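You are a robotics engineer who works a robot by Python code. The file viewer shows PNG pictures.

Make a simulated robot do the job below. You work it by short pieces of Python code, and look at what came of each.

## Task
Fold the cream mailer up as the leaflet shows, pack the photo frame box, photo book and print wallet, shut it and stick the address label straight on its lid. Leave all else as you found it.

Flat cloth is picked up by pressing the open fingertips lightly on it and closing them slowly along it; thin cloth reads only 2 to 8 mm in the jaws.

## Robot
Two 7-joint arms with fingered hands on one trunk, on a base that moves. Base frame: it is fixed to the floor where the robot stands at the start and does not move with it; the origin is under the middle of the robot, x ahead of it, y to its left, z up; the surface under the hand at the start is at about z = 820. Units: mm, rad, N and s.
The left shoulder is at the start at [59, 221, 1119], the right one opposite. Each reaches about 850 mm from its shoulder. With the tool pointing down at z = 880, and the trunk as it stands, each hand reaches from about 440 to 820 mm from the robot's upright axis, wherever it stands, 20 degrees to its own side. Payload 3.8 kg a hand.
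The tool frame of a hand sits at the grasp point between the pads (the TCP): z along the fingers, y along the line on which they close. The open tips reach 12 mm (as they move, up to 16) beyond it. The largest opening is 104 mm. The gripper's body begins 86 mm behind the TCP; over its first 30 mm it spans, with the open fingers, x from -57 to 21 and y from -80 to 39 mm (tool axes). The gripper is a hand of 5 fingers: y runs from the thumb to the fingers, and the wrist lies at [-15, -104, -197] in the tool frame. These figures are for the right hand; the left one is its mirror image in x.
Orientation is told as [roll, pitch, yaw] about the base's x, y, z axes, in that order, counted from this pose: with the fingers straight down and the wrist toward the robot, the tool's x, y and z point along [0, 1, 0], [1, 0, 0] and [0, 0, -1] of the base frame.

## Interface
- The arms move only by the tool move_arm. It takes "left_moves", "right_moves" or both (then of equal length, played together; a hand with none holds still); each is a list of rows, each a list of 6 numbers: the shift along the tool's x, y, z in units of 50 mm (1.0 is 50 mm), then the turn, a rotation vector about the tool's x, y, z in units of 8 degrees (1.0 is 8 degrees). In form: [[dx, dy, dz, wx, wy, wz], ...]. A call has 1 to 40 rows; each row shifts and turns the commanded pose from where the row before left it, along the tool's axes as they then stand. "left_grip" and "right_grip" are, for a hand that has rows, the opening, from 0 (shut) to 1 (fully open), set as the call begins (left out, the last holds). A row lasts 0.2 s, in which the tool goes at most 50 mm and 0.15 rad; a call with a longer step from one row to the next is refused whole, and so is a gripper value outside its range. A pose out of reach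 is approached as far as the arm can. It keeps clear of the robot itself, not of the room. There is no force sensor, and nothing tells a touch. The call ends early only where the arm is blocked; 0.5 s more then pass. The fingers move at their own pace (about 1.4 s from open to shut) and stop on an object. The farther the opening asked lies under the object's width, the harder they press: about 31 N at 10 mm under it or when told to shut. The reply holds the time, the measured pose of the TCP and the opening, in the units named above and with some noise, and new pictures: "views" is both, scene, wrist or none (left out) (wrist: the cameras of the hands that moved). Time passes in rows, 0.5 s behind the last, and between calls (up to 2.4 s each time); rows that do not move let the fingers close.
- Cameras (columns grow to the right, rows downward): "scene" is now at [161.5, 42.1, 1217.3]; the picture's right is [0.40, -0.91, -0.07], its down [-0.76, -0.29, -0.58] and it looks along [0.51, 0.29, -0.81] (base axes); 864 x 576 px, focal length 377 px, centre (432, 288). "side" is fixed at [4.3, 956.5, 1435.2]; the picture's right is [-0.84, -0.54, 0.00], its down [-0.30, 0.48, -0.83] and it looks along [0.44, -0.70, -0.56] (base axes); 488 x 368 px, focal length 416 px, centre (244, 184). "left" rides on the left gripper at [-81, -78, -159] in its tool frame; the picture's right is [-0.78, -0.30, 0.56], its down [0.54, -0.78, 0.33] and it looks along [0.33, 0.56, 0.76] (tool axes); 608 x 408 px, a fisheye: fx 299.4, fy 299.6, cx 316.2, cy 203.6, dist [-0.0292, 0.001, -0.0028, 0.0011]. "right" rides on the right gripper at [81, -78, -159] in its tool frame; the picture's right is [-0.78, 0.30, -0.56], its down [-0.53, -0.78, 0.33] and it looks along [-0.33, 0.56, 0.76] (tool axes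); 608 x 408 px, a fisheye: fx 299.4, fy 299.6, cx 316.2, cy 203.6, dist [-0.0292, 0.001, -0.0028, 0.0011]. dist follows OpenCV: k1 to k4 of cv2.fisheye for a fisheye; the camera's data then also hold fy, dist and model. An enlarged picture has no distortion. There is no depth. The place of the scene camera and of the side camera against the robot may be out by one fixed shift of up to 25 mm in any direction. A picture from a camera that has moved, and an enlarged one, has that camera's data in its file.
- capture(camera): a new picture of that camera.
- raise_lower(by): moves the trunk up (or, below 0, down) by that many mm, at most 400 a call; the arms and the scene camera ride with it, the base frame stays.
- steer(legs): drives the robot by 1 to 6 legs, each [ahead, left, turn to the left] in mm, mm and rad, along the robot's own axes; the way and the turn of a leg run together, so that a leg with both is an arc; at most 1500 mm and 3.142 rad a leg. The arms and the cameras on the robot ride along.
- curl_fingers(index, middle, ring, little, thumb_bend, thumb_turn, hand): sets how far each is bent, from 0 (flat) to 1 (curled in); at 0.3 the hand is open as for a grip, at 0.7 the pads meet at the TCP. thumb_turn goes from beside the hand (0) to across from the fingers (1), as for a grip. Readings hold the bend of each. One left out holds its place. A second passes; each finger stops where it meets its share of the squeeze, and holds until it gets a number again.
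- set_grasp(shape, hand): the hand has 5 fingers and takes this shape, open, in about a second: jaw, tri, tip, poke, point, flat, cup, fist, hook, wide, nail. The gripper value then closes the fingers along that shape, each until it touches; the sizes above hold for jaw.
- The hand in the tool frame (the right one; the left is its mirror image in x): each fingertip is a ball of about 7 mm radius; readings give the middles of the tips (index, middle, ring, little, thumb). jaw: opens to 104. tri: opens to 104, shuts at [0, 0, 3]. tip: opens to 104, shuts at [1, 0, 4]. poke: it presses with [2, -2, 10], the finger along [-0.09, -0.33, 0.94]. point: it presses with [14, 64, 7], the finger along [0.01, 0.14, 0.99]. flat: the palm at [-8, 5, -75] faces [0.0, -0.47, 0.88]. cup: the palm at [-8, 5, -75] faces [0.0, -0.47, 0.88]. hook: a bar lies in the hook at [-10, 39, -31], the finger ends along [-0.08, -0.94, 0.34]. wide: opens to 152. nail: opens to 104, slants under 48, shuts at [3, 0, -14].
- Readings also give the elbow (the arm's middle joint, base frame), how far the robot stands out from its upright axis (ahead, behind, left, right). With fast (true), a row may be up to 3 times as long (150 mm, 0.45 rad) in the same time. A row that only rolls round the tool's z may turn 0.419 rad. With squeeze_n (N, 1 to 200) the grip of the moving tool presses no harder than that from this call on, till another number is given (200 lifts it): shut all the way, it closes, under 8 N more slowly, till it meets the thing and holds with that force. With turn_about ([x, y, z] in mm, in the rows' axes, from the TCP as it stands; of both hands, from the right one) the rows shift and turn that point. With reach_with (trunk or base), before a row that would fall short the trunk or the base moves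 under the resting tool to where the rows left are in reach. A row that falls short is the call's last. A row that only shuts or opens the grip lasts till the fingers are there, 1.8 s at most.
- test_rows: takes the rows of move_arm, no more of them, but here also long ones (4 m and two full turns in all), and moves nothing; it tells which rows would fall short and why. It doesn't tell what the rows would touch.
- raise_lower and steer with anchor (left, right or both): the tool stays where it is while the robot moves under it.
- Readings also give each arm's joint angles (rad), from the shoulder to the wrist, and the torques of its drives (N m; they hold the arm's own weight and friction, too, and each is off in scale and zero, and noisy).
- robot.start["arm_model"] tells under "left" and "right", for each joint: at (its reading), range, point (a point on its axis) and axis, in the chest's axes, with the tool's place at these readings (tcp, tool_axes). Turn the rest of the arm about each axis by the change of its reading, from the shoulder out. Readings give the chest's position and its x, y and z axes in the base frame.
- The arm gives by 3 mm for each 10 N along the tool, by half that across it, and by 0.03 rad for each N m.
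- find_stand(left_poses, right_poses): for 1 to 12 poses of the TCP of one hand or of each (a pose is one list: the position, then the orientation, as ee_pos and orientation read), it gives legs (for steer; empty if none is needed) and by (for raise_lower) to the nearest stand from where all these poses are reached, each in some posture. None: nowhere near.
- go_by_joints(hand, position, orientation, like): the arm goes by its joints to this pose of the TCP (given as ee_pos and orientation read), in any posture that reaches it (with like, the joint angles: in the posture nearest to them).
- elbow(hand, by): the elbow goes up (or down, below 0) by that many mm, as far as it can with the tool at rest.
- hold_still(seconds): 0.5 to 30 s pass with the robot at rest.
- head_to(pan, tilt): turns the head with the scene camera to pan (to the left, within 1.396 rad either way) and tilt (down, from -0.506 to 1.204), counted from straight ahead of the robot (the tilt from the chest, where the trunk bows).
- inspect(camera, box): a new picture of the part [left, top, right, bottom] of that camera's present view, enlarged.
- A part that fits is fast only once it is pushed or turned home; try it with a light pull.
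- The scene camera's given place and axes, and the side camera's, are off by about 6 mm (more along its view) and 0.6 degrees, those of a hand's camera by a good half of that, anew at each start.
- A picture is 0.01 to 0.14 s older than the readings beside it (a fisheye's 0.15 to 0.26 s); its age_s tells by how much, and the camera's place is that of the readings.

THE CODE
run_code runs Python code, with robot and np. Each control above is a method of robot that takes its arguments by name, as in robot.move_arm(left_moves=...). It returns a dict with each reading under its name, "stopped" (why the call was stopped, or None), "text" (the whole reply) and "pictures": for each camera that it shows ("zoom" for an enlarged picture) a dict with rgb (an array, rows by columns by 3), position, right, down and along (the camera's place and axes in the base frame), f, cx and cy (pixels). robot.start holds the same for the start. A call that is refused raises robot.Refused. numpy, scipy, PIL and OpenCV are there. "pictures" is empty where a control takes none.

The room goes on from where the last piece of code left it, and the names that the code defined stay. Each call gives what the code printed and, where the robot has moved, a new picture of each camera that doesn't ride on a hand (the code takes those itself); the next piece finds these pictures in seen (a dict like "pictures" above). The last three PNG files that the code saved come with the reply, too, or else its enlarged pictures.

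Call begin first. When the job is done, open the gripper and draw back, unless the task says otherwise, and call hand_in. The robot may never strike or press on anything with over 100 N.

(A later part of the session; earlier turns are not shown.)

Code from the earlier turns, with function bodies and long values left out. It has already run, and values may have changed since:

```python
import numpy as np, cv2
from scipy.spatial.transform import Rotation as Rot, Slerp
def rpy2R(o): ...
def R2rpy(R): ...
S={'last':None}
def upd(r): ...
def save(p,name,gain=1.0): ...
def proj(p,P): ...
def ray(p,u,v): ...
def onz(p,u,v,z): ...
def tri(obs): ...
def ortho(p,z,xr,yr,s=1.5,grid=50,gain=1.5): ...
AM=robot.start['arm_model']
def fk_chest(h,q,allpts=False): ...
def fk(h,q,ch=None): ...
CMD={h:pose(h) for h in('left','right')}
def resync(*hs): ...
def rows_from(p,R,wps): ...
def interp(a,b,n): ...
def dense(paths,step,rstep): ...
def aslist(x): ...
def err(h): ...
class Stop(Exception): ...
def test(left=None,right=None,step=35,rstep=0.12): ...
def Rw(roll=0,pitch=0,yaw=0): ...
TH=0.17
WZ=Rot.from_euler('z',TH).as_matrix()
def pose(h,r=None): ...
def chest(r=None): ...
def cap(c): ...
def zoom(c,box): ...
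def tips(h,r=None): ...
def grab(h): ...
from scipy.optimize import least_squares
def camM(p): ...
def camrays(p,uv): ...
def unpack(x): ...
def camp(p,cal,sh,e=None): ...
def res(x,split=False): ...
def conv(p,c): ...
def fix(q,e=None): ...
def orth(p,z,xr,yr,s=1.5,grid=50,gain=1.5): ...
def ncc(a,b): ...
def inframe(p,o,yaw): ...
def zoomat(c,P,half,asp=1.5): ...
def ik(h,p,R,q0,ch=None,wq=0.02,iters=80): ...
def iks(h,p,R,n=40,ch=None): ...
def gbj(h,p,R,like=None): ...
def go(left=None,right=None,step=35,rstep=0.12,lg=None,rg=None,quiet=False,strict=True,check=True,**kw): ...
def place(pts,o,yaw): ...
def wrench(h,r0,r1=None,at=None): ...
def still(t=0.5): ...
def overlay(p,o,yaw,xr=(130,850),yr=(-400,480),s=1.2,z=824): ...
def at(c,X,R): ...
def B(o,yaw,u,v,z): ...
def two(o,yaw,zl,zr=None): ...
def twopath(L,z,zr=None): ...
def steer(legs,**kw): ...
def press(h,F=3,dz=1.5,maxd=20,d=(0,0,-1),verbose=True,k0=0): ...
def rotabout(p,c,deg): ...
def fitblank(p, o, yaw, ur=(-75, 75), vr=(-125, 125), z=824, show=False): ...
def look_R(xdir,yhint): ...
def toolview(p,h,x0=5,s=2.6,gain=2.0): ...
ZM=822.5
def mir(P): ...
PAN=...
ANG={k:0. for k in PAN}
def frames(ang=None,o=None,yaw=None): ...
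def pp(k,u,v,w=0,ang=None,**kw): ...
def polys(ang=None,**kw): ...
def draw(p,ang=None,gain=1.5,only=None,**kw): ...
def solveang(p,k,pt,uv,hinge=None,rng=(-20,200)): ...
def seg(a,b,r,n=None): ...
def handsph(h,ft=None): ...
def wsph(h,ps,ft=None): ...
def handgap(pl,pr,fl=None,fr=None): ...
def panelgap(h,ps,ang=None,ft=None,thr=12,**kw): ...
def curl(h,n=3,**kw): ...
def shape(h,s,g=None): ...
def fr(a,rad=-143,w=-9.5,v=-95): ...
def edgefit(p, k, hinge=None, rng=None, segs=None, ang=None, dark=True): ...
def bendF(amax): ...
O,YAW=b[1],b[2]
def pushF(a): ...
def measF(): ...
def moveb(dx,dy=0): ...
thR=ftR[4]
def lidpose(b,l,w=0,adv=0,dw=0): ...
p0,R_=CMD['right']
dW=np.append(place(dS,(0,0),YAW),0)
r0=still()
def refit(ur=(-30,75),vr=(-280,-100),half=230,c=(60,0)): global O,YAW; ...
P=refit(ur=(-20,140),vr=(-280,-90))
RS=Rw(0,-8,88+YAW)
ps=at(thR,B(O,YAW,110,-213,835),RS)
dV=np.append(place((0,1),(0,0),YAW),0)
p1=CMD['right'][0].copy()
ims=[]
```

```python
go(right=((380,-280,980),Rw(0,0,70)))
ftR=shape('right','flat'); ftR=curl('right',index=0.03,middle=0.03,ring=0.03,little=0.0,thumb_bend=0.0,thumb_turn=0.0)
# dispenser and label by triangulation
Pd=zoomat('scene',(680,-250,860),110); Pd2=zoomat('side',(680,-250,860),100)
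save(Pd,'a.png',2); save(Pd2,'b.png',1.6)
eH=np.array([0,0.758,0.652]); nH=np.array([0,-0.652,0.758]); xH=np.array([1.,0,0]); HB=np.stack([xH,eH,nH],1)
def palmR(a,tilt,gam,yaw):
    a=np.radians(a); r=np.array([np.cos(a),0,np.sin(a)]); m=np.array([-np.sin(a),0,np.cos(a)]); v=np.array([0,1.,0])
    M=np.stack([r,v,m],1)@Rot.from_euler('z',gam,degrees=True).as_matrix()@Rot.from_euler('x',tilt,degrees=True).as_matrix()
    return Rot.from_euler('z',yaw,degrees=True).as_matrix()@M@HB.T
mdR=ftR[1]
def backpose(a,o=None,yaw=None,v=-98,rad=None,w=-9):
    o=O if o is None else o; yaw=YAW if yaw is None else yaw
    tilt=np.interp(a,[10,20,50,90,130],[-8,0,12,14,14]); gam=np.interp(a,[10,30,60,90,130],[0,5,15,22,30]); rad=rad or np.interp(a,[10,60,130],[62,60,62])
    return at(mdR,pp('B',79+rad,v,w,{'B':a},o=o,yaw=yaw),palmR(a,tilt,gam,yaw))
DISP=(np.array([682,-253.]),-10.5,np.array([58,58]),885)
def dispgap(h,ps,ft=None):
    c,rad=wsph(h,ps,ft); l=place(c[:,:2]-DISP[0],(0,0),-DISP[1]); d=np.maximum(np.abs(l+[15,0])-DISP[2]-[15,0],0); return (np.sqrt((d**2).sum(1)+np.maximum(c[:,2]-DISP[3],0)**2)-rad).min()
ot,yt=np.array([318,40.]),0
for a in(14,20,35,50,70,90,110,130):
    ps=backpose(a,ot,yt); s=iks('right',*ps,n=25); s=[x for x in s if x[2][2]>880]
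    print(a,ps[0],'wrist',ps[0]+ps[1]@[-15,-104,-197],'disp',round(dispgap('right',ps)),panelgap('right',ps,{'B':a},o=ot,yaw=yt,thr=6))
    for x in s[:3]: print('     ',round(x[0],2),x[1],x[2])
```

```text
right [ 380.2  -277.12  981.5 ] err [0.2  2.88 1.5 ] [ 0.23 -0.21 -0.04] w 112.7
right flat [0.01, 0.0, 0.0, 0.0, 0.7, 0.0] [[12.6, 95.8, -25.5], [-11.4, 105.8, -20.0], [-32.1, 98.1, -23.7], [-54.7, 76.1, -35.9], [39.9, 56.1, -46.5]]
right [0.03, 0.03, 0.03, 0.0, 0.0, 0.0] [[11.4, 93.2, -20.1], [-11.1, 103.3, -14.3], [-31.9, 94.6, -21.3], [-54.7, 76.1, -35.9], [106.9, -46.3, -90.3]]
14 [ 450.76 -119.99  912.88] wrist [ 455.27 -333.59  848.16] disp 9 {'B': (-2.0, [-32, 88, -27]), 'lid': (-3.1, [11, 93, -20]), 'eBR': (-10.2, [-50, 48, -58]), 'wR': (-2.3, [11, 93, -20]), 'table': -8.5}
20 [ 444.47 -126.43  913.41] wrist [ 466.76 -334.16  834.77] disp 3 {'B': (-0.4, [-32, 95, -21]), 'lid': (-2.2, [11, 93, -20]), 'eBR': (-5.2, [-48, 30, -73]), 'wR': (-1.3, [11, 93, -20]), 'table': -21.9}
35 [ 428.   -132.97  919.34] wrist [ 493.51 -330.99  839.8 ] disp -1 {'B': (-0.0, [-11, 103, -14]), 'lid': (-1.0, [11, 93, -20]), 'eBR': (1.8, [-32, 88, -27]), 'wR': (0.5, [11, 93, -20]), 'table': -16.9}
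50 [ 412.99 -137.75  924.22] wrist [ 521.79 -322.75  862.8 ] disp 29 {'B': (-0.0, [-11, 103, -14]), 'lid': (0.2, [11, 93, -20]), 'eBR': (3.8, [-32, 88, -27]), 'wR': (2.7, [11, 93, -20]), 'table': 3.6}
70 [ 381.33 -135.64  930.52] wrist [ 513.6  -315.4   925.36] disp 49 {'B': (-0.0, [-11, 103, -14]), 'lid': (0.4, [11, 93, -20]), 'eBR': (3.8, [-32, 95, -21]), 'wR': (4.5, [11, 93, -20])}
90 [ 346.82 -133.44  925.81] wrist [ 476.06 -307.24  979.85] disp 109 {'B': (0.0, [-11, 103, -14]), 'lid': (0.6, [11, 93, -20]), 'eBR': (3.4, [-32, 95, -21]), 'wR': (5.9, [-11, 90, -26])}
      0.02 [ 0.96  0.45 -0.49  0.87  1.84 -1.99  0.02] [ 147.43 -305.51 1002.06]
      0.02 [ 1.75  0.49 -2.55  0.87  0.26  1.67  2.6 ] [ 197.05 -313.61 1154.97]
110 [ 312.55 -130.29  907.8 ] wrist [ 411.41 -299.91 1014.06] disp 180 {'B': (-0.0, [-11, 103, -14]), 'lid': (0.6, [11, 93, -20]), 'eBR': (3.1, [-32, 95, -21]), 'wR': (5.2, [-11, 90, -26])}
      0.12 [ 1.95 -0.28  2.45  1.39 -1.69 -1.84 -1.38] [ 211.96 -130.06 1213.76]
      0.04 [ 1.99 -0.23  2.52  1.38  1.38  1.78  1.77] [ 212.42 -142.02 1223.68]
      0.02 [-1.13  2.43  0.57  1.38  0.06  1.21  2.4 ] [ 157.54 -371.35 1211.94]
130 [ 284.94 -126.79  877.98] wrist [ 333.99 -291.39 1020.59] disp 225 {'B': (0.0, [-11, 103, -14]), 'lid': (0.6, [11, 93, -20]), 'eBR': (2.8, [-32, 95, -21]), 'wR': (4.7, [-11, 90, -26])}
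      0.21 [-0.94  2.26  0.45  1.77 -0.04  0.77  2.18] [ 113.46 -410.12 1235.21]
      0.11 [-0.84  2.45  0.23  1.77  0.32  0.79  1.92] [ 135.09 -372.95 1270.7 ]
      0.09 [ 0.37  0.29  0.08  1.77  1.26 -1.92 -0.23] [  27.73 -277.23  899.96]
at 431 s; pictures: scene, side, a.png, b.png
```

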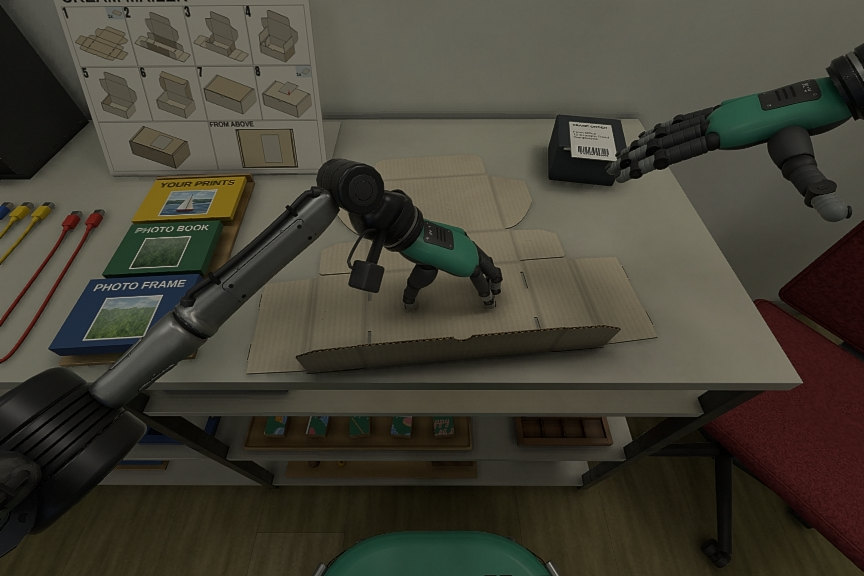

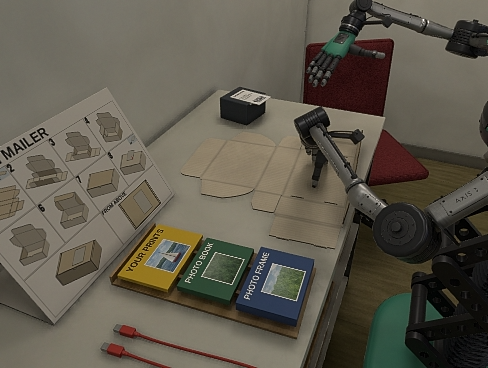

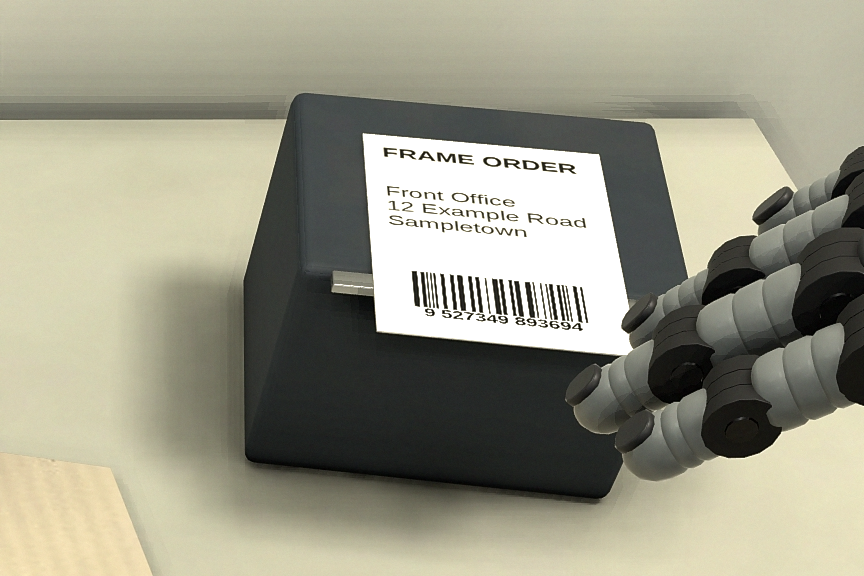

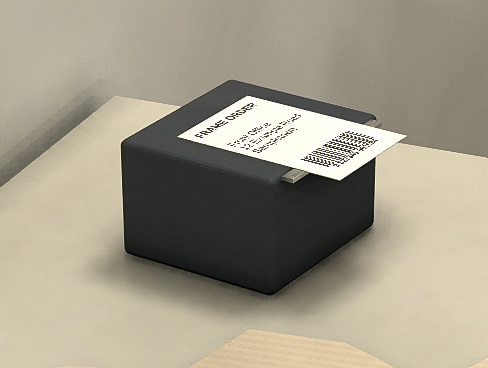

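```python
def paddleR(slope,roll,hyaw,yaw=None):
    yaw=YAW if yaw is None else yaw
    M0=np.stack([[-1,0,0],[0,1,0],[0,0,-1.]],1)   # x,e,n for palm down, fingers to +v
    Rr=Rot.from_euler('y',roll,degrees=True).as_matrix(); Rs=Rot.from_euler('x',-slope,degrees=True).as_matrix()
    return Rot.from_euler('z',yaw+hyaw,degrees=True).as_matrix()@Rs@Rr@M0@HB.T
ixR=np.array(S['last']['right_fingertips'][0])
AK=[15,30,50,70,90,110,132]
def backpose(a,o=None,yaw=None,v=-100,w=-9):
    o=O if o is None else o; yaw=YAW if yaw is None else yaw
    slope=np.interp(a,AK,[19,19,20,24,28,32,35]); roll=np.interp(a,AK,[15,20,35,50,60,65,70]); hy=np.interp(a,AK,[3,4,8,10,10,5,-5]); rad=np.interp(a,AK,[66,66,66,66,66,66,66])
    return at(ixR,pp('B',79+rad,v,w,{'B':a},o=o,yaw=yaw),paddleR(slope,roll,hy,yaw))
ot,yt=np.array([325,15.]),0
for a in AK:
    ps=backpose(a,ot,yt); print(a,'wrist',ps[0]+ps[1]@[-15,-104,-197],'disp',round(dispgap('right',ps)),panelgap('right',ps,{'B':a},o=ot,yaw=yt,thr=8))
def chest_at(x,y,hd,z):
    fx=np.interp(z,[925,1025,1125.8,1165.7,1248],[78,50,20.4,7,-14.7]); tl=np.interp(z,[925,1025,1125.8,1248],[22,16,9.9,3.0])
    Rz=Rot.from_euler('z',hd,degrees=True).as_matrix(); return np.array([x,y,z])+Rz@[fx,0,0],Rz@Rot.from_euler('y',tl,degrees=True).as_matrix()
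def follow(h,poses,q0,ch):
    lo,hi=np.array(AM[h]['range']).T; q=np.array(q0); out=[]
    for p,R in poses:
        q,e,pts=ik(h,np.asarray(p,float),R,q,ch); out.append((e<1e-3,np.minimum(q-lo,hi-q).min(),q.copy(),pts[3]))
    return out
RP=[backpose(a,ot,yt) for a in AK]; RP=[(RP[0][0]+[0,-100,0],RP[0][1])]+RP
LP=[(B(ot,yt,-79,10,875),Rw(0,0,0)),(B(ot,yt,-79,10,935),Rw(0,0,0)),(B(ot,yt,-70,0,833),Rw(0,0,0))]
res_=[]
for x in(-160,-110,-60):
  for y in(-180,-100,-20):
    for hd in(10,25,40):
      for z in(1050,1125):
        ch=chest_at(x,y,hd,z); a=follow('right',RP,[0.9,0.7,-1.0,1.3,1.5,-1.3,-1.0],ch); b=follow('left',LP,[0.8,0.5,-1.0,1.9,0.4,-1.3,1.0],ch)
        if all(k[0] for k in a+b): res_.append((round(min(k[1] for k in a+b),2),x,y,hd,z,round(min(k[3][2] for k in a))))
print(sorted(res_)[::-1][:15])
```

```text
15 wrist [ 510.1  -334.13  915.68] disp 44 {'B': (-8.5, [11, 87, -35]), 'lid': (-8.4, [11, 87, -35]), 'eBR': (-3.0, [11, 83, -40]), 'wR': (-8.1, [-11, 57, -56]), 'table': -6.3}
30 wrist [ 509.84 -334.17  930.28] disp 48 {'B': (-6.7, [11, 87, -35]), 'lid': (-8.2, [11, 87, -35]), 'eBR': (-1.4, [11, 83, -40]), 'wR': (-8.5, [11, 83, -40]), 'table': 6.4}
50 wrist [ 513.   -331.57  947.86] disp 56 {'B': (-1.0, [11, 90, -27]), 'lid': (-2.6, [11, 87, -35]), 'eBR': (4.0, [11, 83, -40]), 'wR': (-7.4, [11, 64, -59])}
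70 wrist [ 499.09 -326.25  973.92] disp 83 {'B': (0.0, [11, 93, -20]), 'lid': (1.8, [11, 93, -20]), 'wR': (3.3, [11, 87, -35])}
90 wrist [ 472.94 -321.44  995.07] disp 117 {'B': (0.0, [11, 93, -20]), 'lid': (1.8, [11, 93, -20]), 'wR': (6.2, [11, 90, -27])}
110 wrist [ 426.55 -318.71 1009.62] disp 161 {'B': (0.0, [11, 93, -20]), 'lid': (1.8, [11, 93, -20]), 'wR': (7.5, [11, 90, -27])}
132 wrist [ 360.63 -315.44 1010.69] disp 207 {'B': (-8.5, [-11, 103, -14]), 'lid': (1.8, [11, 93, -20]), 'eBR': (-8.7, [-54, 70, -41])}
[(np.float64(0.33), -160, -180, 25, 1125, 968), (np.float64(0.2), -160, -100, 25, 1125, 981), (np.float64(0.15), -110, -180, 25, 1125, 970), (np.float64(0.13), -160, -100, 10, 1125, 985), (np.float64(0.11), -110, -100, 25, 1125, 995), (np.float64(0.11), -160, -180, 10, 1125, 979), (np.float64(0.1), -160, -180, 25, 1050, 915), (np.float64(0.07), -160, -20, 25, 1125, 993), (np.float64(0.04), -160, -180, 10, 1050, 904), (np.float64(0.03), -110, -180, 25, 1050, 924), (np.float64(0.02), -60, -20, 40, 1125, 1107), (np.float64(0.02), -60, -20, 25, 1125, 1065), (np.float64(0.02), -60, -100, 40, 1125, 1108), (np.float64(0.02), -60, -100, 25, 1125, 1021), (np.float64(0.02), -110, -20, 40, 1125, 1086)]
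at 431 s; pictures: none, as the robot has not moved
```

```python
go(left=[(CMD['left'][0]+[0,0,110],None),((300,200,1020),Rw(0,0,-30))],right=((300,-250,1050),Rw(0,0,50)))
P=refit(ur=(0,300),vr=(-280,280))
upd(robot.head_to(pan=-0.75,tilt=0.95)); Pa=cap('scene'); save(Pa,'a.png',1.6)
Pb=cap('right'); 
go(right=((150,-480,1150),Rw(0,25,-40)))
Pb=cap('right'); save(Pb,'b.png',1.5); save(np.hstack([orth(Pb,20,(-900,700),(-1100,400),0.4,200),orth(Pa,20,(-900,700),(-1100,400),0.4,200)]),'c.png')
go(right=((300,-250,1050),Rw(0,0,50)))
```

```text
left [ 299.14  199.97 1022.2 ] err [-0.86 -0.03  2.2 ] [-0.03 -0.05 -0.02] w 98.3
right [ 299.03 -246.34 1051.3 ] err [-0.97  3.66  1.3 ] [-0.03 -0.12  0.08] w 168.3
fit (0.7451826333999634, array([341.  ,   9.09]), np.float64(5.400000000000001))
right [ 149.97 -477.56 1152.3 ] err [-0.03  2.44  2.3 ] [-0.2  -0.08 -0.06] w 168.4
right [ 299.91 -248.93 1050.1 ] err [-0.09  1.07  0.1 ] [-0.05 -0.33 -0.1 ] w 168.4
at 445 s; pictures: scene, side, a.png, b.png, c.png
```

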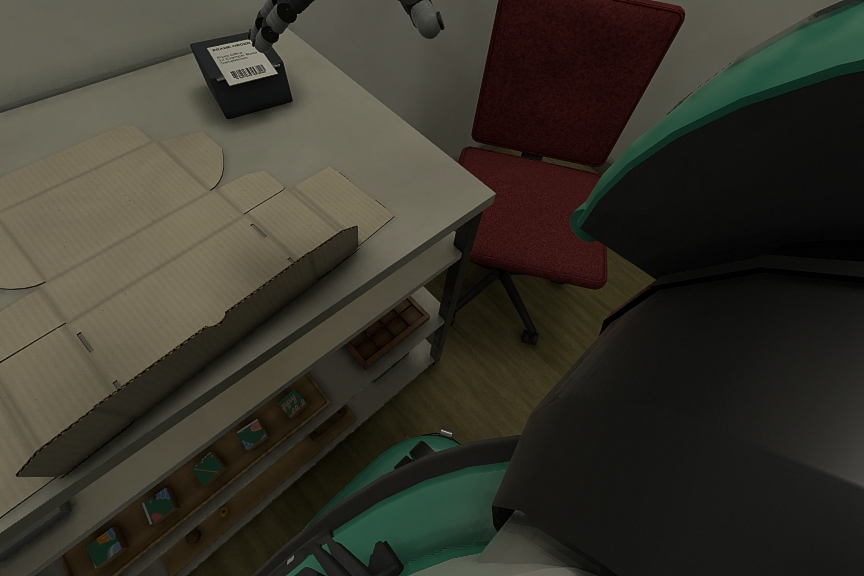

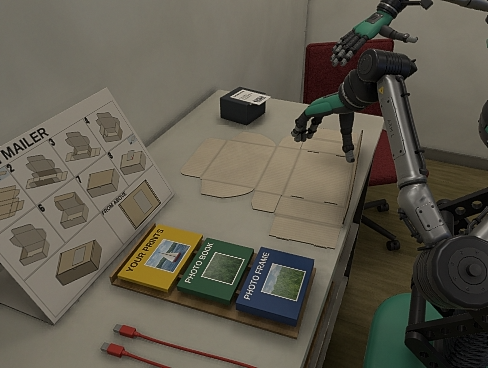

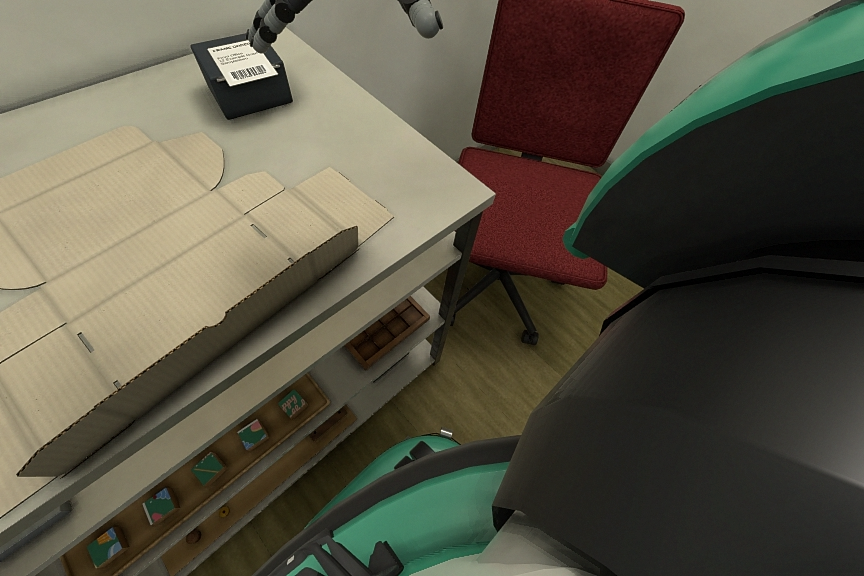

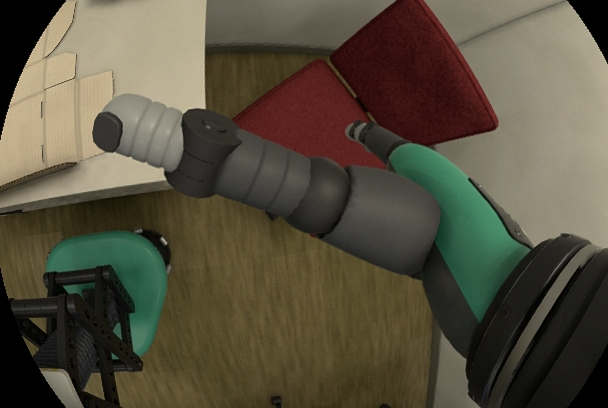

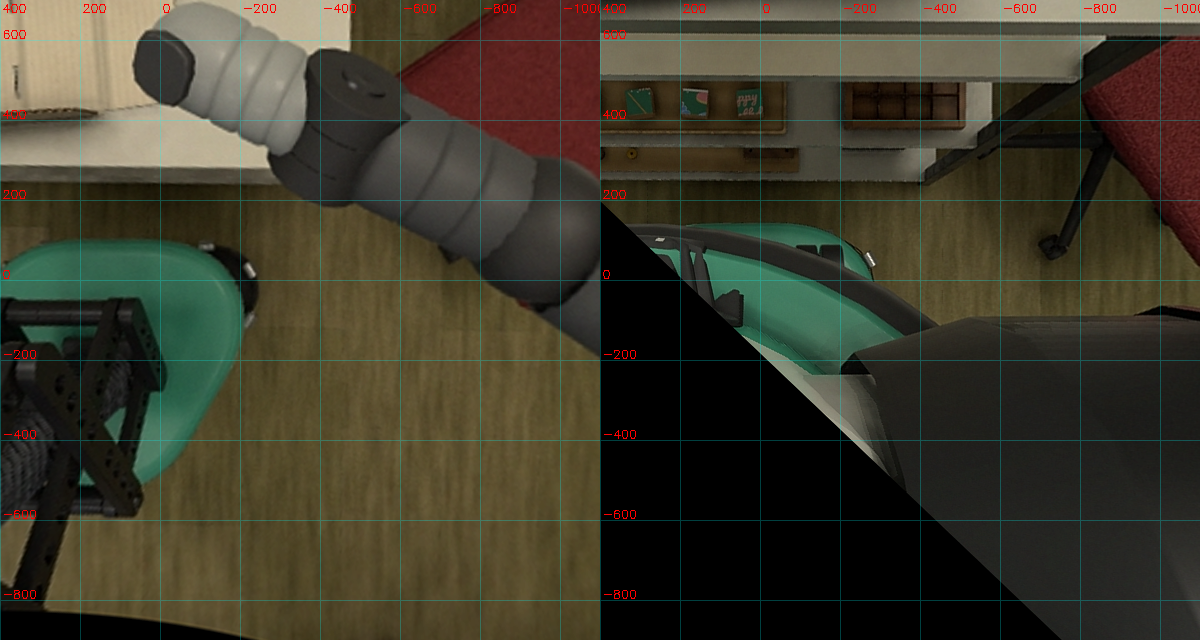

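```python
def basepose():
    r=S['last']; b=r['robot x, y, heading']; return WZ[:2,:2].T@np.array(b[:2]),np.degrees(b[2]-TH)
def driveto(x,y,hd,**kw):
    p,h=basepose(); d=place(np.array([x,y])-p,(0,0),-h); legs=[]
    if np.linalg.norm(d)>3: legs.append([float(d[0]),float(d[1]),0])
    if abs(hd-h)>0.5: legs.append([0,0,float(np.radians(hd-h))])
    return steer(legs,**kw)
def trunk(z,**kw):
    r=upd(robot.raise_lower(by=float(z-chest()[0][2]),**kw)); resync(); print('chest',chest()[0],r['stopped'])
def lookat(P):
    c,C=chest(); d=C.T@(np.asarray(P,float)-(c+C@[140,0,110])); r=upd(robot.head_to(pan=float(np.clip(np.arctan2(d[1],d[0]),-1.39,1.39)),tilt=float(np.clip(np.arctan2(-d[2],np.hypot(d[0],d[1])),-0.5,1.2))))
driveto(-160,-180,25); trunk(1125); lookat((400,-50,850))
print(CMD['left'][0],CMD['right'][0])
ps=backpose(15,ot,yt)
print(test(right=[(ps[0]+[-20,-100,120],ps[1]),(ps[0]+[0,-100,0],ps[1])]+[backpose(a,ot,yt) for a in AK]))
print(test(left=[(B(O,YAW,-79,0,950),Rw(0,0,YAW)),(B(O,YAW,-79,0,865),Rw(0,0,YAW)),(B(ot,yt,-75,0,965),Rw(0,0,0)),(B(ot,yt,-70,0,833),Rw(0,0,0))]))
```

```text
base [-160.13 -176.86] 25.439326103808547 None
chest [-143.17 -167.9  1122.7 ] None
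[141.48 155.1  980.6 ] [ 332.28 -249.51 1008.9 ]
every row is in reach
right fingertips at the last pose, as now bent (base frame): [[377.0, -22.0, 876.0], [386.0, -24.0, 853.0], [394.0, -42.0, 842.0], [405.0, -74.0, 839.0], [314.0, -107.0, 1025.0]]
every row is in reach
left fingertips at the last pose, as now bent (base frame): [[308.0, 62.0, 828.0], [305.0, 78.0, 827.0], [302.0, 94.0, 831.0], [297.0, 108.0, 849.0], [191.0, 46.0, 830.0]]
at 450 s; pictures: scene, side
```

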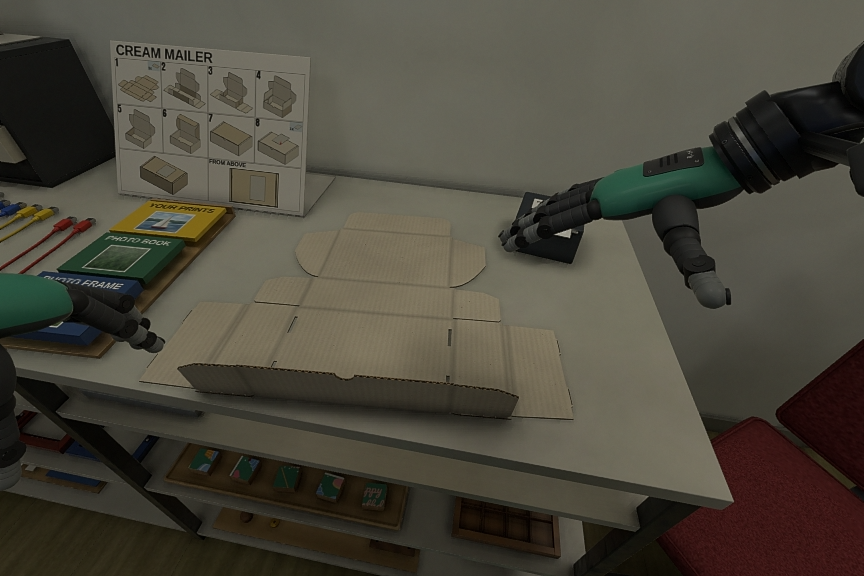

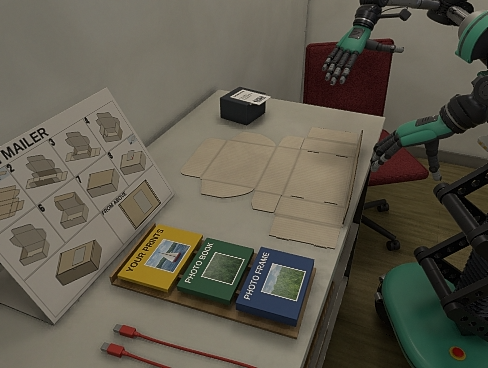

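```python
P=refit(ur=(20,300),vr=(-280,280)); print(edgefit(P,'F',rng=(70,110),segs=[((-152,20),(-152,120)),((-152,-20),(-152,-120))]))
go(left=(B(O,YAW,-82,0,960),Rw(0,0,YAW)),lg=0.55)
go(left=(B(O,YAW,-83,0,869),Rw(0,0,YAW)),step=20)
r=go(left=[CMD['left']]*8,lg=0.0,squeeze_n=20); print(r['left_fingertips'])
go(left=(B(O,YAW,-80,0,905),Rw(0,0,YAW)),step=10)
save(cap('scene'),'a.png',1.5); save(zoomat('side',B(O,YAW,80,0,850),260),'b.png',1.3)
```

```text
fit (0.8759266138076782, array([339.5 ,   8.95]), np.float64(5.400000000000001))
(83.5, -22.0)
left [257.68   3.35 957.9 ] err [-0.19  2.12 -2.1 ] [-0.01  0.11  0.04] w 55.1
left [257.77   1.51 866.1 ] err [ 0.9   0.37 -2.9 ] [-0.01  0.11 -0.07] w 55.4
left [257.89   1.59 866.4 ] err [ 1.02  0.45 -2.6 ] [-0.06  0.05 -0.07] w 0.0
[[-6.1, 6.0, 2.7], [11.8, 5.0, 4.1], [27.2, 3.6, 0.0], [43.5, 1.9, -11.7], [0.2, -7.1, 3.6]]
left [259.58   0.8  903.3 ] err [-0.28 -0.62 -1.7 ] [-0.07  0.17 -0.07] w 0.0
at 458 s; pictures: scene, side, a.png, b.png
```

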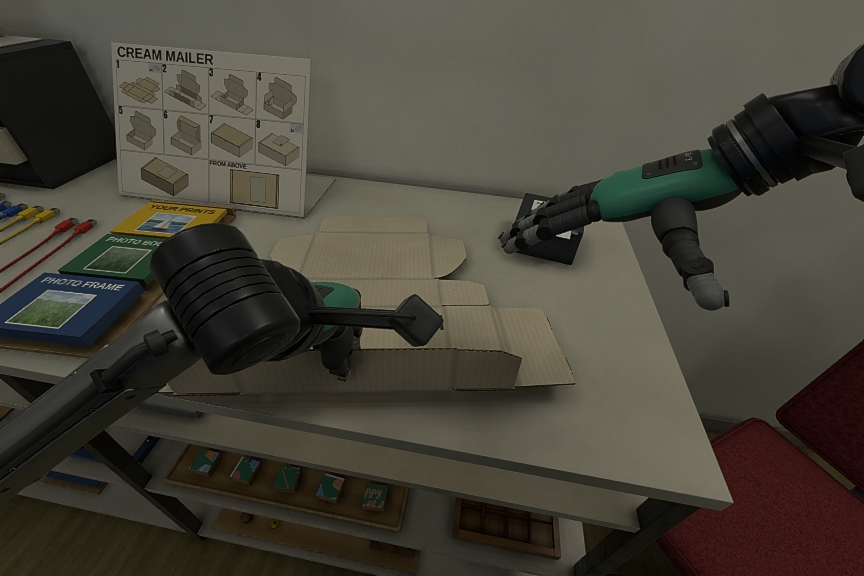

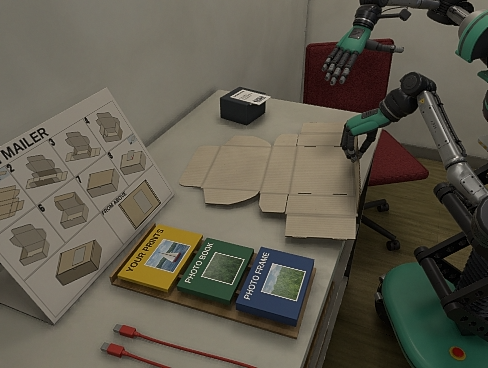

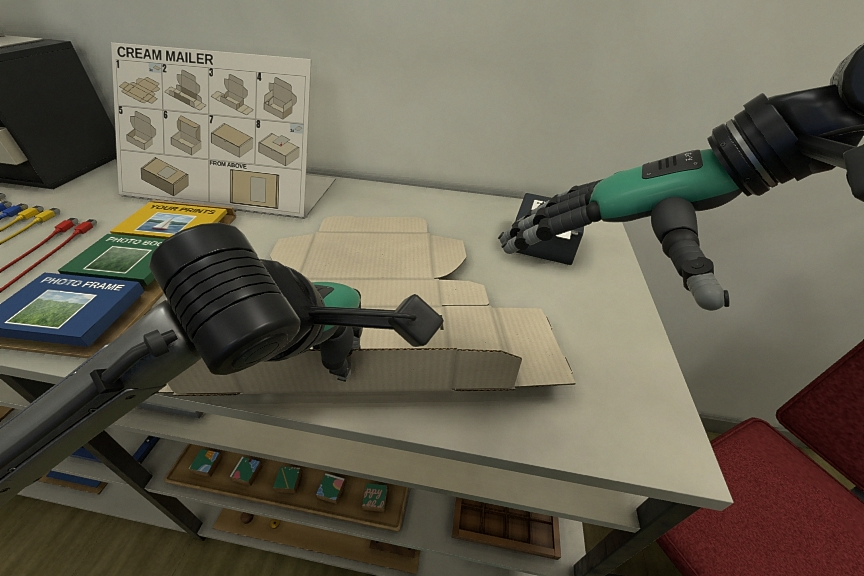

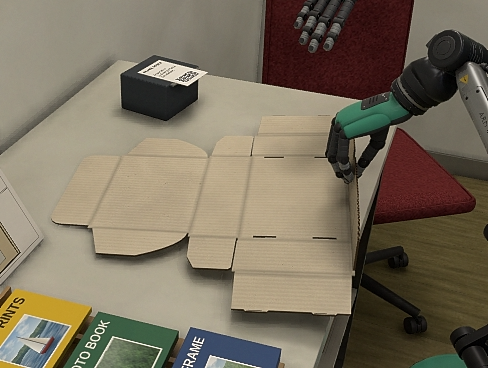

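```python
go(left=[((250,15,905),Rw(0,0,-8)),((254,15,968),Rw(0,0,-8))],step=8,rstep=0.03)
Pa=zoomat('scene',(420,-20,850),260); Pb=zoomat('side',(420,0,850),260)
save(Pa,'a.png',1.5); save(cv2.resize(Pb['rgb'],None,fx=2,fy=2,interpolation=cv2.INTER_CUBIC),'b.png',1.3)
```

```text
left [253.27  14.87 966.9 ] err [-0.73 -0.13 -1.1 ] [-0.15 -0.27  0.04] w 0.0
at 462 s; pictures: scene, side, a.png, b.png
```

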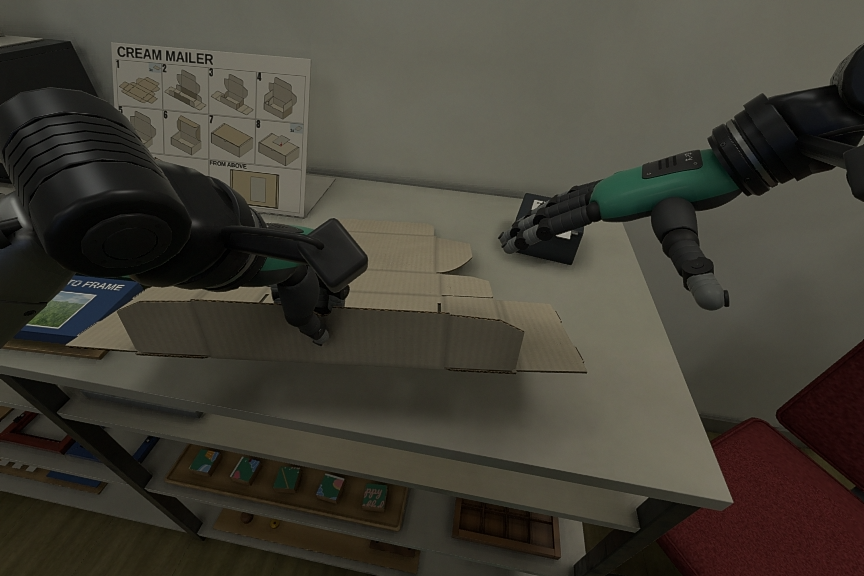

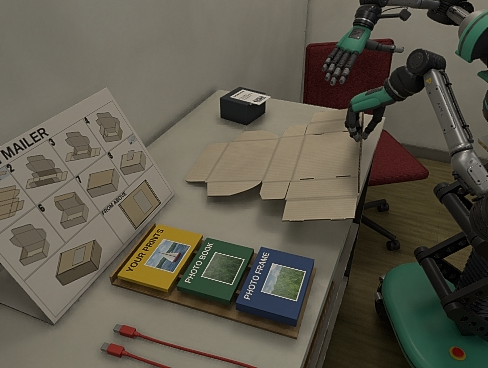

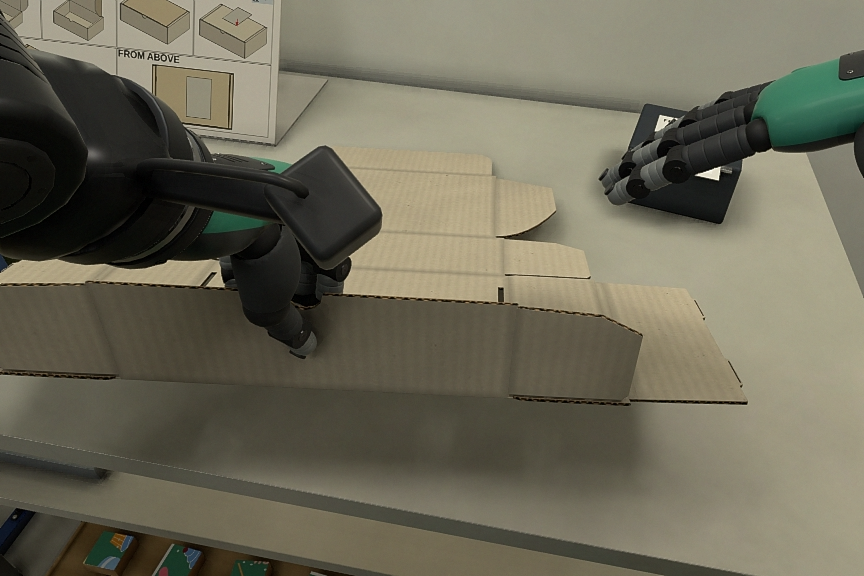

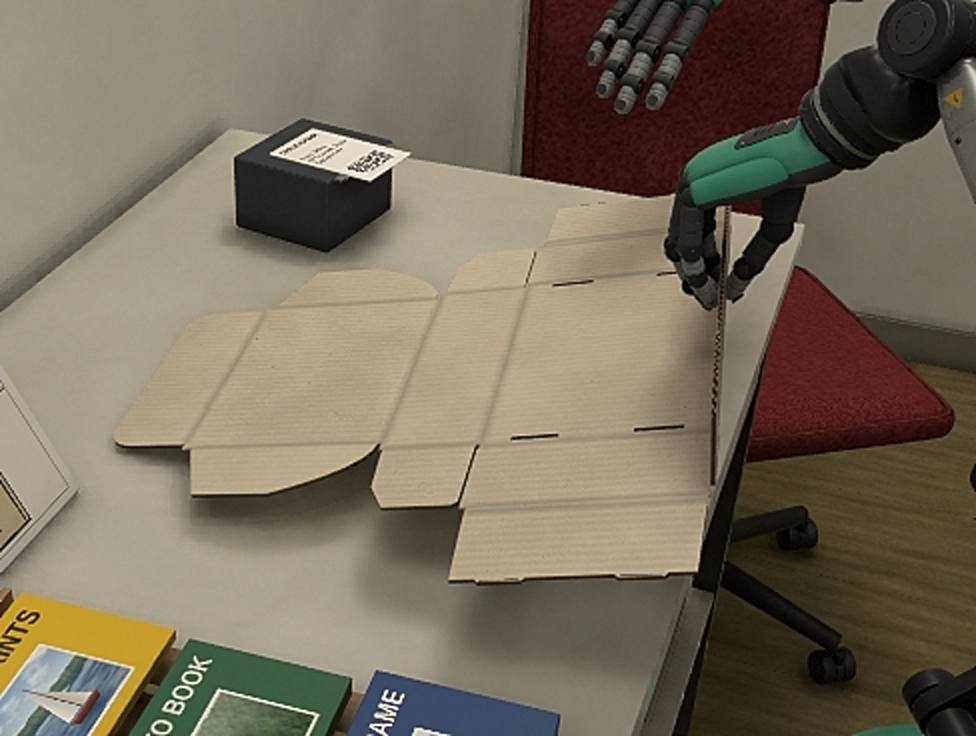

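```python
TILT=np.zeros(3)  # dz, roll, pitch of the base
def frames(ang=None,o=None,yaw=None,tilt=None):
    a=dict(ANG); a.update(ang or {}); o=O if o is None else o; yaw=YAW if yaw is None else yaw; tl=TILT if tilt is None else tilt
    T={'base':(Rot.from_euler('xyz',[tl[1],tl[2],yaw],degrees=True).as_matrix(),np.array([o[0],o[1],ZM+tl[0]]))}
    for k,(par,hp,ax,poly) in PAN.items():
        if par is None: continue
        R,t=T[par]; Rl=Rot.from_rotvec(np.array([*ax,0.])*np.radians(a[k])).as_matrix(); h=np.array([*hp,0.])
        T[k]=(R@Rl,t+R@(h-Rl@h))
    return T
def fitpts(obs,angs=(),pose=True,tilt=False,apply=True):
    global O,YAW,TILT
    def un(x):
        o=O+x[:2]*pose; y=YAW+x[2]*pose; tl=TILT+x[3:6]*tilt; return o,y,tl,{k:ANG[k]+x[6+i] for i,k in enumerate(angs)}
    def f(x):
        o,y,tl,an=un(x); T=frames(an,o,y,tl)
        return np.concatenate([proj(p,T[k][0]@[u,v,0]+T[k][1])-uv for p,k,u,v,uv in obs]+[x*0.01])
    s=least_squares(f,np.zeros(6+len(angs))); o,y,tl,an=un(s.x); print(o,round(y,2),tl,{k:round(v,1) for k,v in an.items()},'res',np.abs(s.fun[:2*len(obs)]).reshape(-1,2).max(1).round(1))
    if apply: O,YAW,TILT=o,y,tl; ANG.update(an)
h2=lambda u,v:np.array([u,v])/2
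fitpts([(Pa,'iR',-74,-274,(747,402)),(Pa,'iR',74,-274,(686,289)),(Pa,'eBR',133,-195,(584,250)),(Pa,'eBR',85,-195,(590,276)),(Pa,'wR',278,-176,(552,188)),(Pa,'wR',218,-176,(556,211)),(Pa,'lid',305,-112,(496,176)),
 (Pb,'iL',-74,274,h2(697,571)),(Pb,'iL',74,274,h2(449,579)),(Pb,'wL',278,176,h2(192,493)),(Pb,'wL',218,176,h2(270,492)),(Pb,'eBL',133,195,h2(381,507))],angs=('B','lid'),tilt=True)
print(pp('eBR',140,-185),pp('wR',200,-165),pp('iR',45,-274),pp('tuck',372,0)); save(draw(Pa),'a.png')
```

```text
[319.71  27.16] 7.49 [87.16  0.3  15.19] {'B': np.float64(2.6), 'lid': np.float64(0.3)} res [0.8 0.5 0.5 0.4 0.6 0.6 0.4 1.1 1.8 0.8 0.4 0.5]
[ 478.19 -138.62  874.75] [ 533.73 -111.16  862.05] [ 398.1  -238.89  896.51] [679.1   74.31 826.35]
at 462 s; pictures: a.png
```

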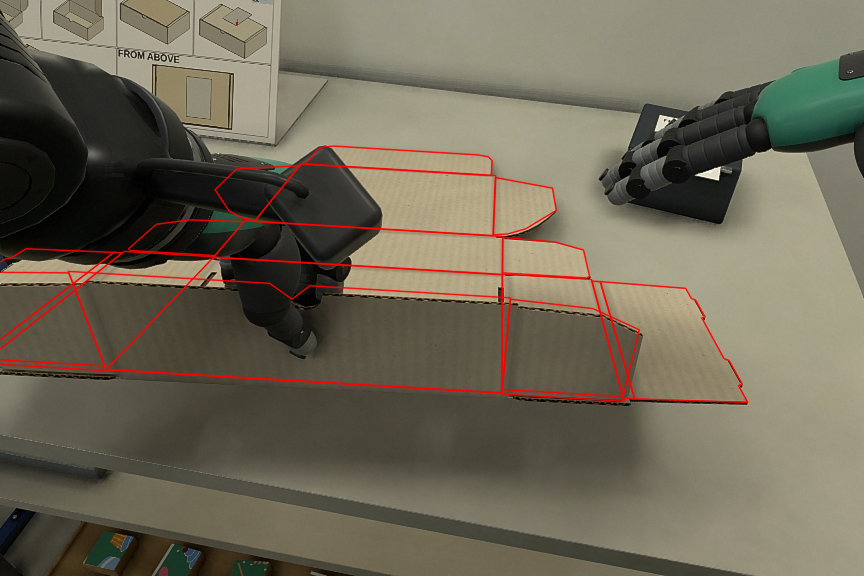

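```python
go(left=((252,47,968),Rw(0,0,-10)),step=8,rstep=0.03)
Pa=zoomat('scene',(420,-20,850),260); Pb=zoomat('side',(420,0,850),260)
O=O+[-2,25]; YAW-=4.2
save(draw(Pa),'a.png'); save(cv2.resize(draw(Pb,gain=1.3),None,fx=2,fy=2,interpolation=cv2.INTER_CUBIC),'b.png')
```

```text
left [251.1  47.2 966.4] err [-0.9  0.2 -1.6] [-0.32 -0.18  0.09] w 0.0
at 464 s; pictures: scene, side, a.png, b.png
```

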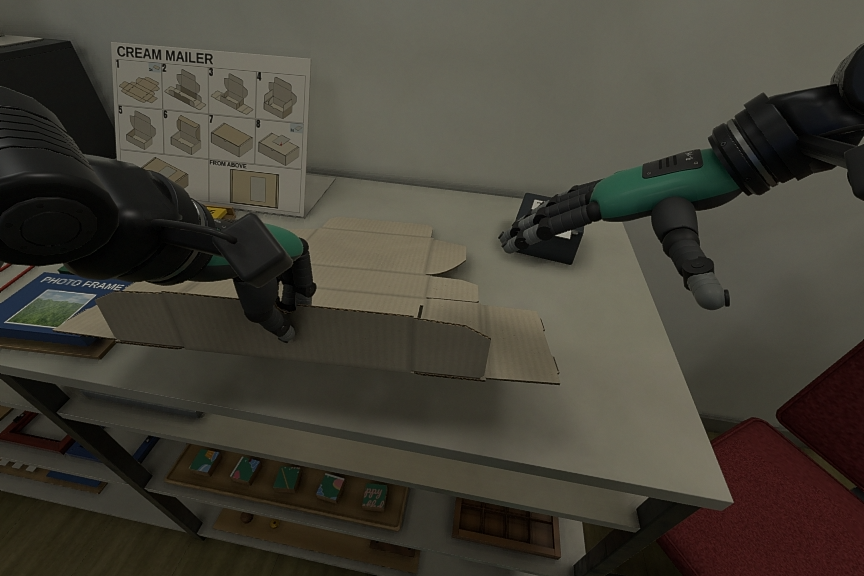

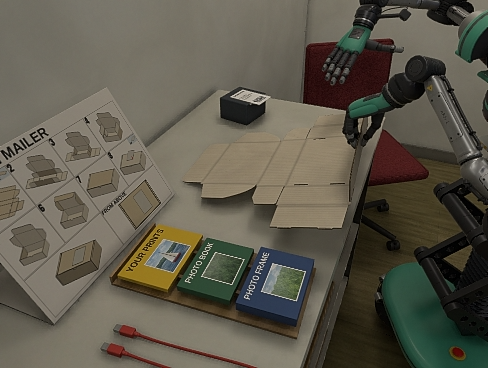

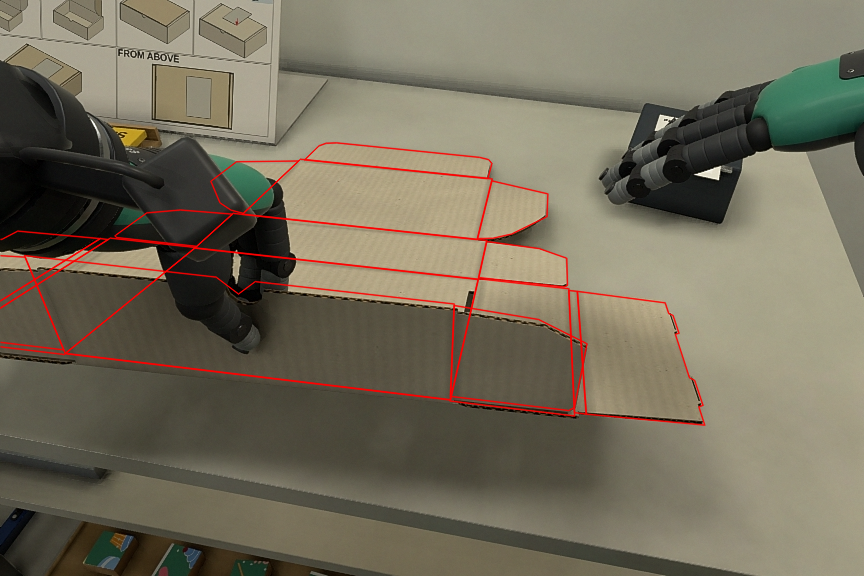

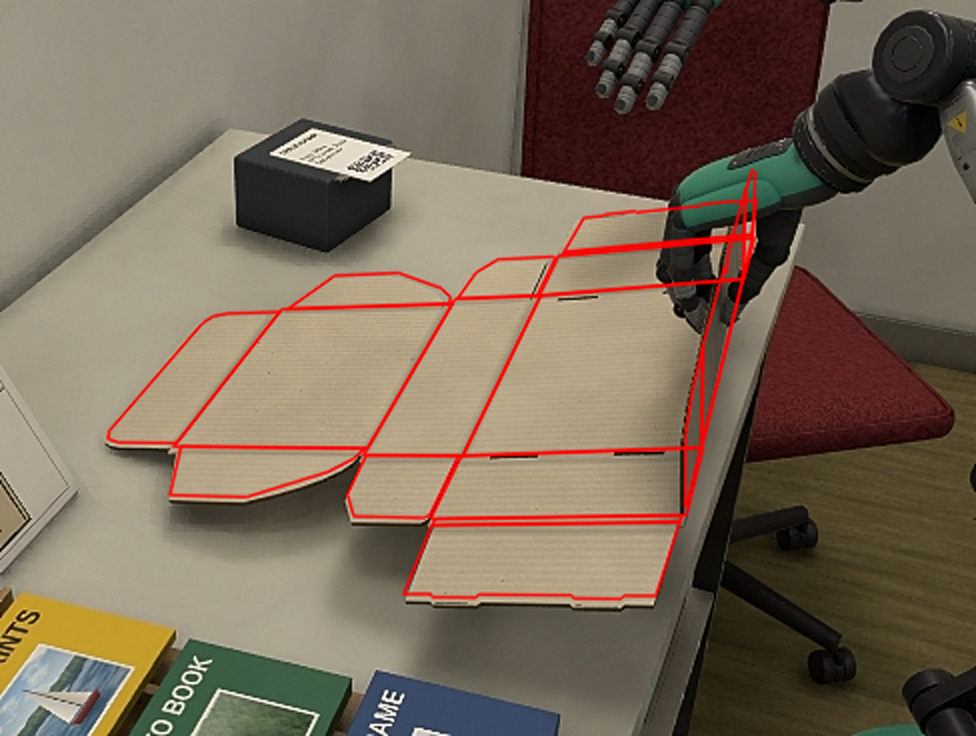

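```python
O=np.array([318,53.5]); Of=np.array([325,54.])
def lowest(h,ps,ft=None):
    c,rad=wsph(h,ps,ft); return (c[:,2]-rad).min()
Rp=paddleR(19,14,1)
def entry(v,clear=4,u=146):
    ps=at(ixR,B(Of,YAW,u,v,850),Rp); return (ps[0]+[0,0,820.7+clear-lowest('right',ps)],Rp)
for v in(-215,-175,-150,-135,-120):
    ps=entry(v); print(v,(np.array(S['last']['right_fingertips'])@ps[1].T+ps[0]).round(0).tolist(),'wrist',ps[0]+ps[1]@[-15,-104,-197],'disp',round(dispgap('right',ps)))
    print('   hanging',panelgap('right',ps,thr=10)); print('   flat',panelgap('right',ps,{'B':20,'lid':0},o=Of,tilt=np.zeros(3),thr=10))
ps=entry(-215); print(test(right=[(ps[0]+[-10,-10,110],Rp),ps,entry(-135)]))
```

```text
-215 [[483.0, -152.0, 841.0], [504.0, -142.0, 834.0], [526.0, -152.0, 832.0], [549.0, -175.0, 835.0], [393.0, -307.0, 877.0]] wrist [ 528.69 -400.29  925.76] disp 36
   hanging {'table': 4.0}
   flat {'table': 4.0}
-175 [[481.0, -112.0, 841.0], [502.0, -103.0, 834.0], [523.0, -112.0, 832.0], [547.0, -135.0, 835.0], [390.0, -267.0, 877.0]] wrist [ 526.4  -360.36  925.76] disp 32
   hanging {'table': 4.0}
   flat {'eBR': (-1.7, [11, 93, -20]), 'table': 4.0}
-150 [[479.0, -87.0, 841.0], [501.0, -78.0, 834.0], [522.0, -87.0, 832.0], [546.0, -110.0, 835.0], [389.0, -242.0, 877.0]] wrist [ 524.97 -335.4   925.76] disp 32
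   hanging {'table': 4.0}
   flat {'eBR': (-4.7, [11, 90, -27]), 'wR': (6.6, [-11, 92, -28]), 'table': 4.0}
-135 [[478.0, -72.0, 841.0], [500.0, -63.0, 834.0], [521.0, -72.0, 832.0], [545.0, -95.0, 835.0], [388.0, -227.0, 877.0]] wrist [ 524.11 -320.42  925.76] disp 33
   hanging {'eBR': (7.6, [11, 71, -55]), 'wR': (3.7, [-52, 61, -53]), 'iR': (5.6, [87, -43, -91]), 'table': 4.0}
   flat {'B': (6.2, [11, 93, -20]), 'eBR': (-5.6, [11, 90, -27]), 'wR': (0.4, [-11, 87, -33]), 'table': 4.0}
-120 [[478.0, -57.0, 841.0], [499.0, -48.0, 834.0], [520.0, -57.0, 832.0], [544.0, -80.0, 835.0], [387.0, -212.0, 877.0]] wrist [ 523.25 -305.45  925.76] disp 36
   hanging {'eBR': (6.4, [10, 58, -64]), 'wR': (-2.5, [-50, 51, -62]), 'iR': (3.4, [87, -43, -91]), 'table': 4.0}
   flat {'B': (-4.2, [11, 90, -27]), 'lid': (1.4, [11, 93, -20]), 'eBR': (-6.4, [11, 90, -27]), 'wR': (-6.2, [-11, 72, -49]), 'table': 4.0}
every row is in reach
right fingertips at the last pose, as now bent (base frame): [[485.0, 10.0, 840.0], [504.0, 24.0, 832.0], [526.0, 19.0, 830.0], [554.0, -1.0, 833.0], [421.0, -158.0, 875.0]]
at 464 s; pictures: scene, side
```

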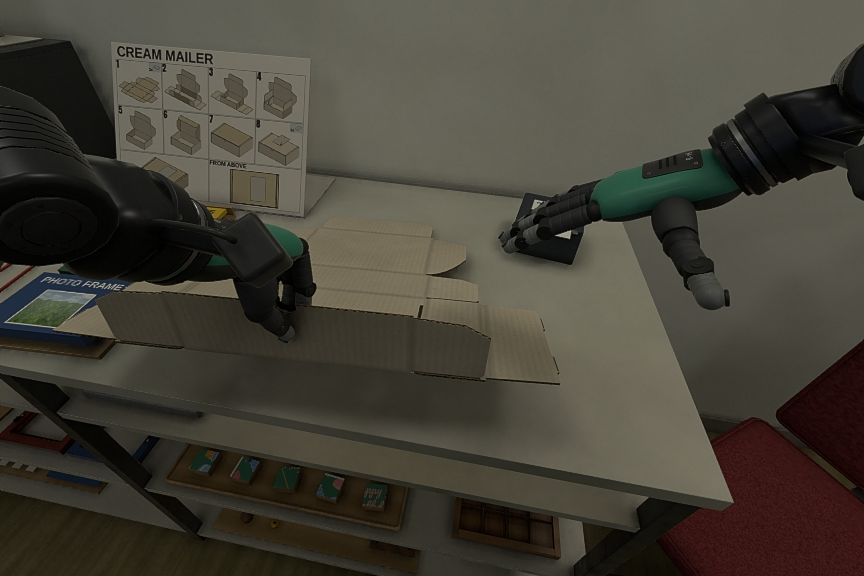

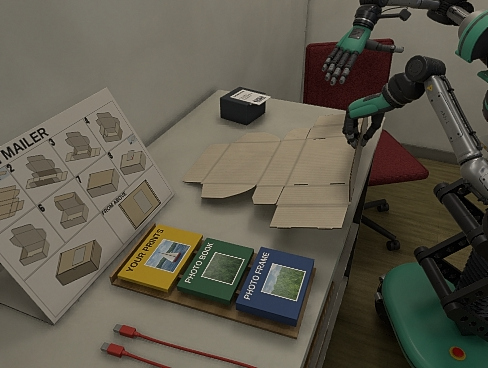

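```python
ps=entry(-215); go(right=[(ps[0]+[-20,-10,110],Rp),(ps[0]+[0,0,12],Rp)],step=25)
r0=still(); go(right=ps,step=6); print(wrench('right',r0),tips('right')[:,2])
go(right=entry(-142),step=12); print(wrench('right',r0))
save(zoomat('scene',(470,-150,860),200),'a.png',1.5); save(cap('right'),'b.png',1.3)
```

```text
right [ 482.93 -230.73  795.3 ] err [ 1.22  1.19 -3.62] [ 0.15 -0.17  0.1 ] w 168.4
right [ 481.97 -230.36  785.  ] err [ 0.27  1.55 -1.92] [ 0.15 -0.22  0.14] w 168.4
[-0.07  0.06 -0.54] [838.82 831.94 830.66 833.02 874.62]
right [ 478.27 -159.72  785.  ] err [ 0.75 -0.68 -1.92] [ 0.09 -0.16  0.16] w 168.4
[-0.72 -1.57  0.23]
at 470 s; pictures: scene, side, a.png, b.png
```

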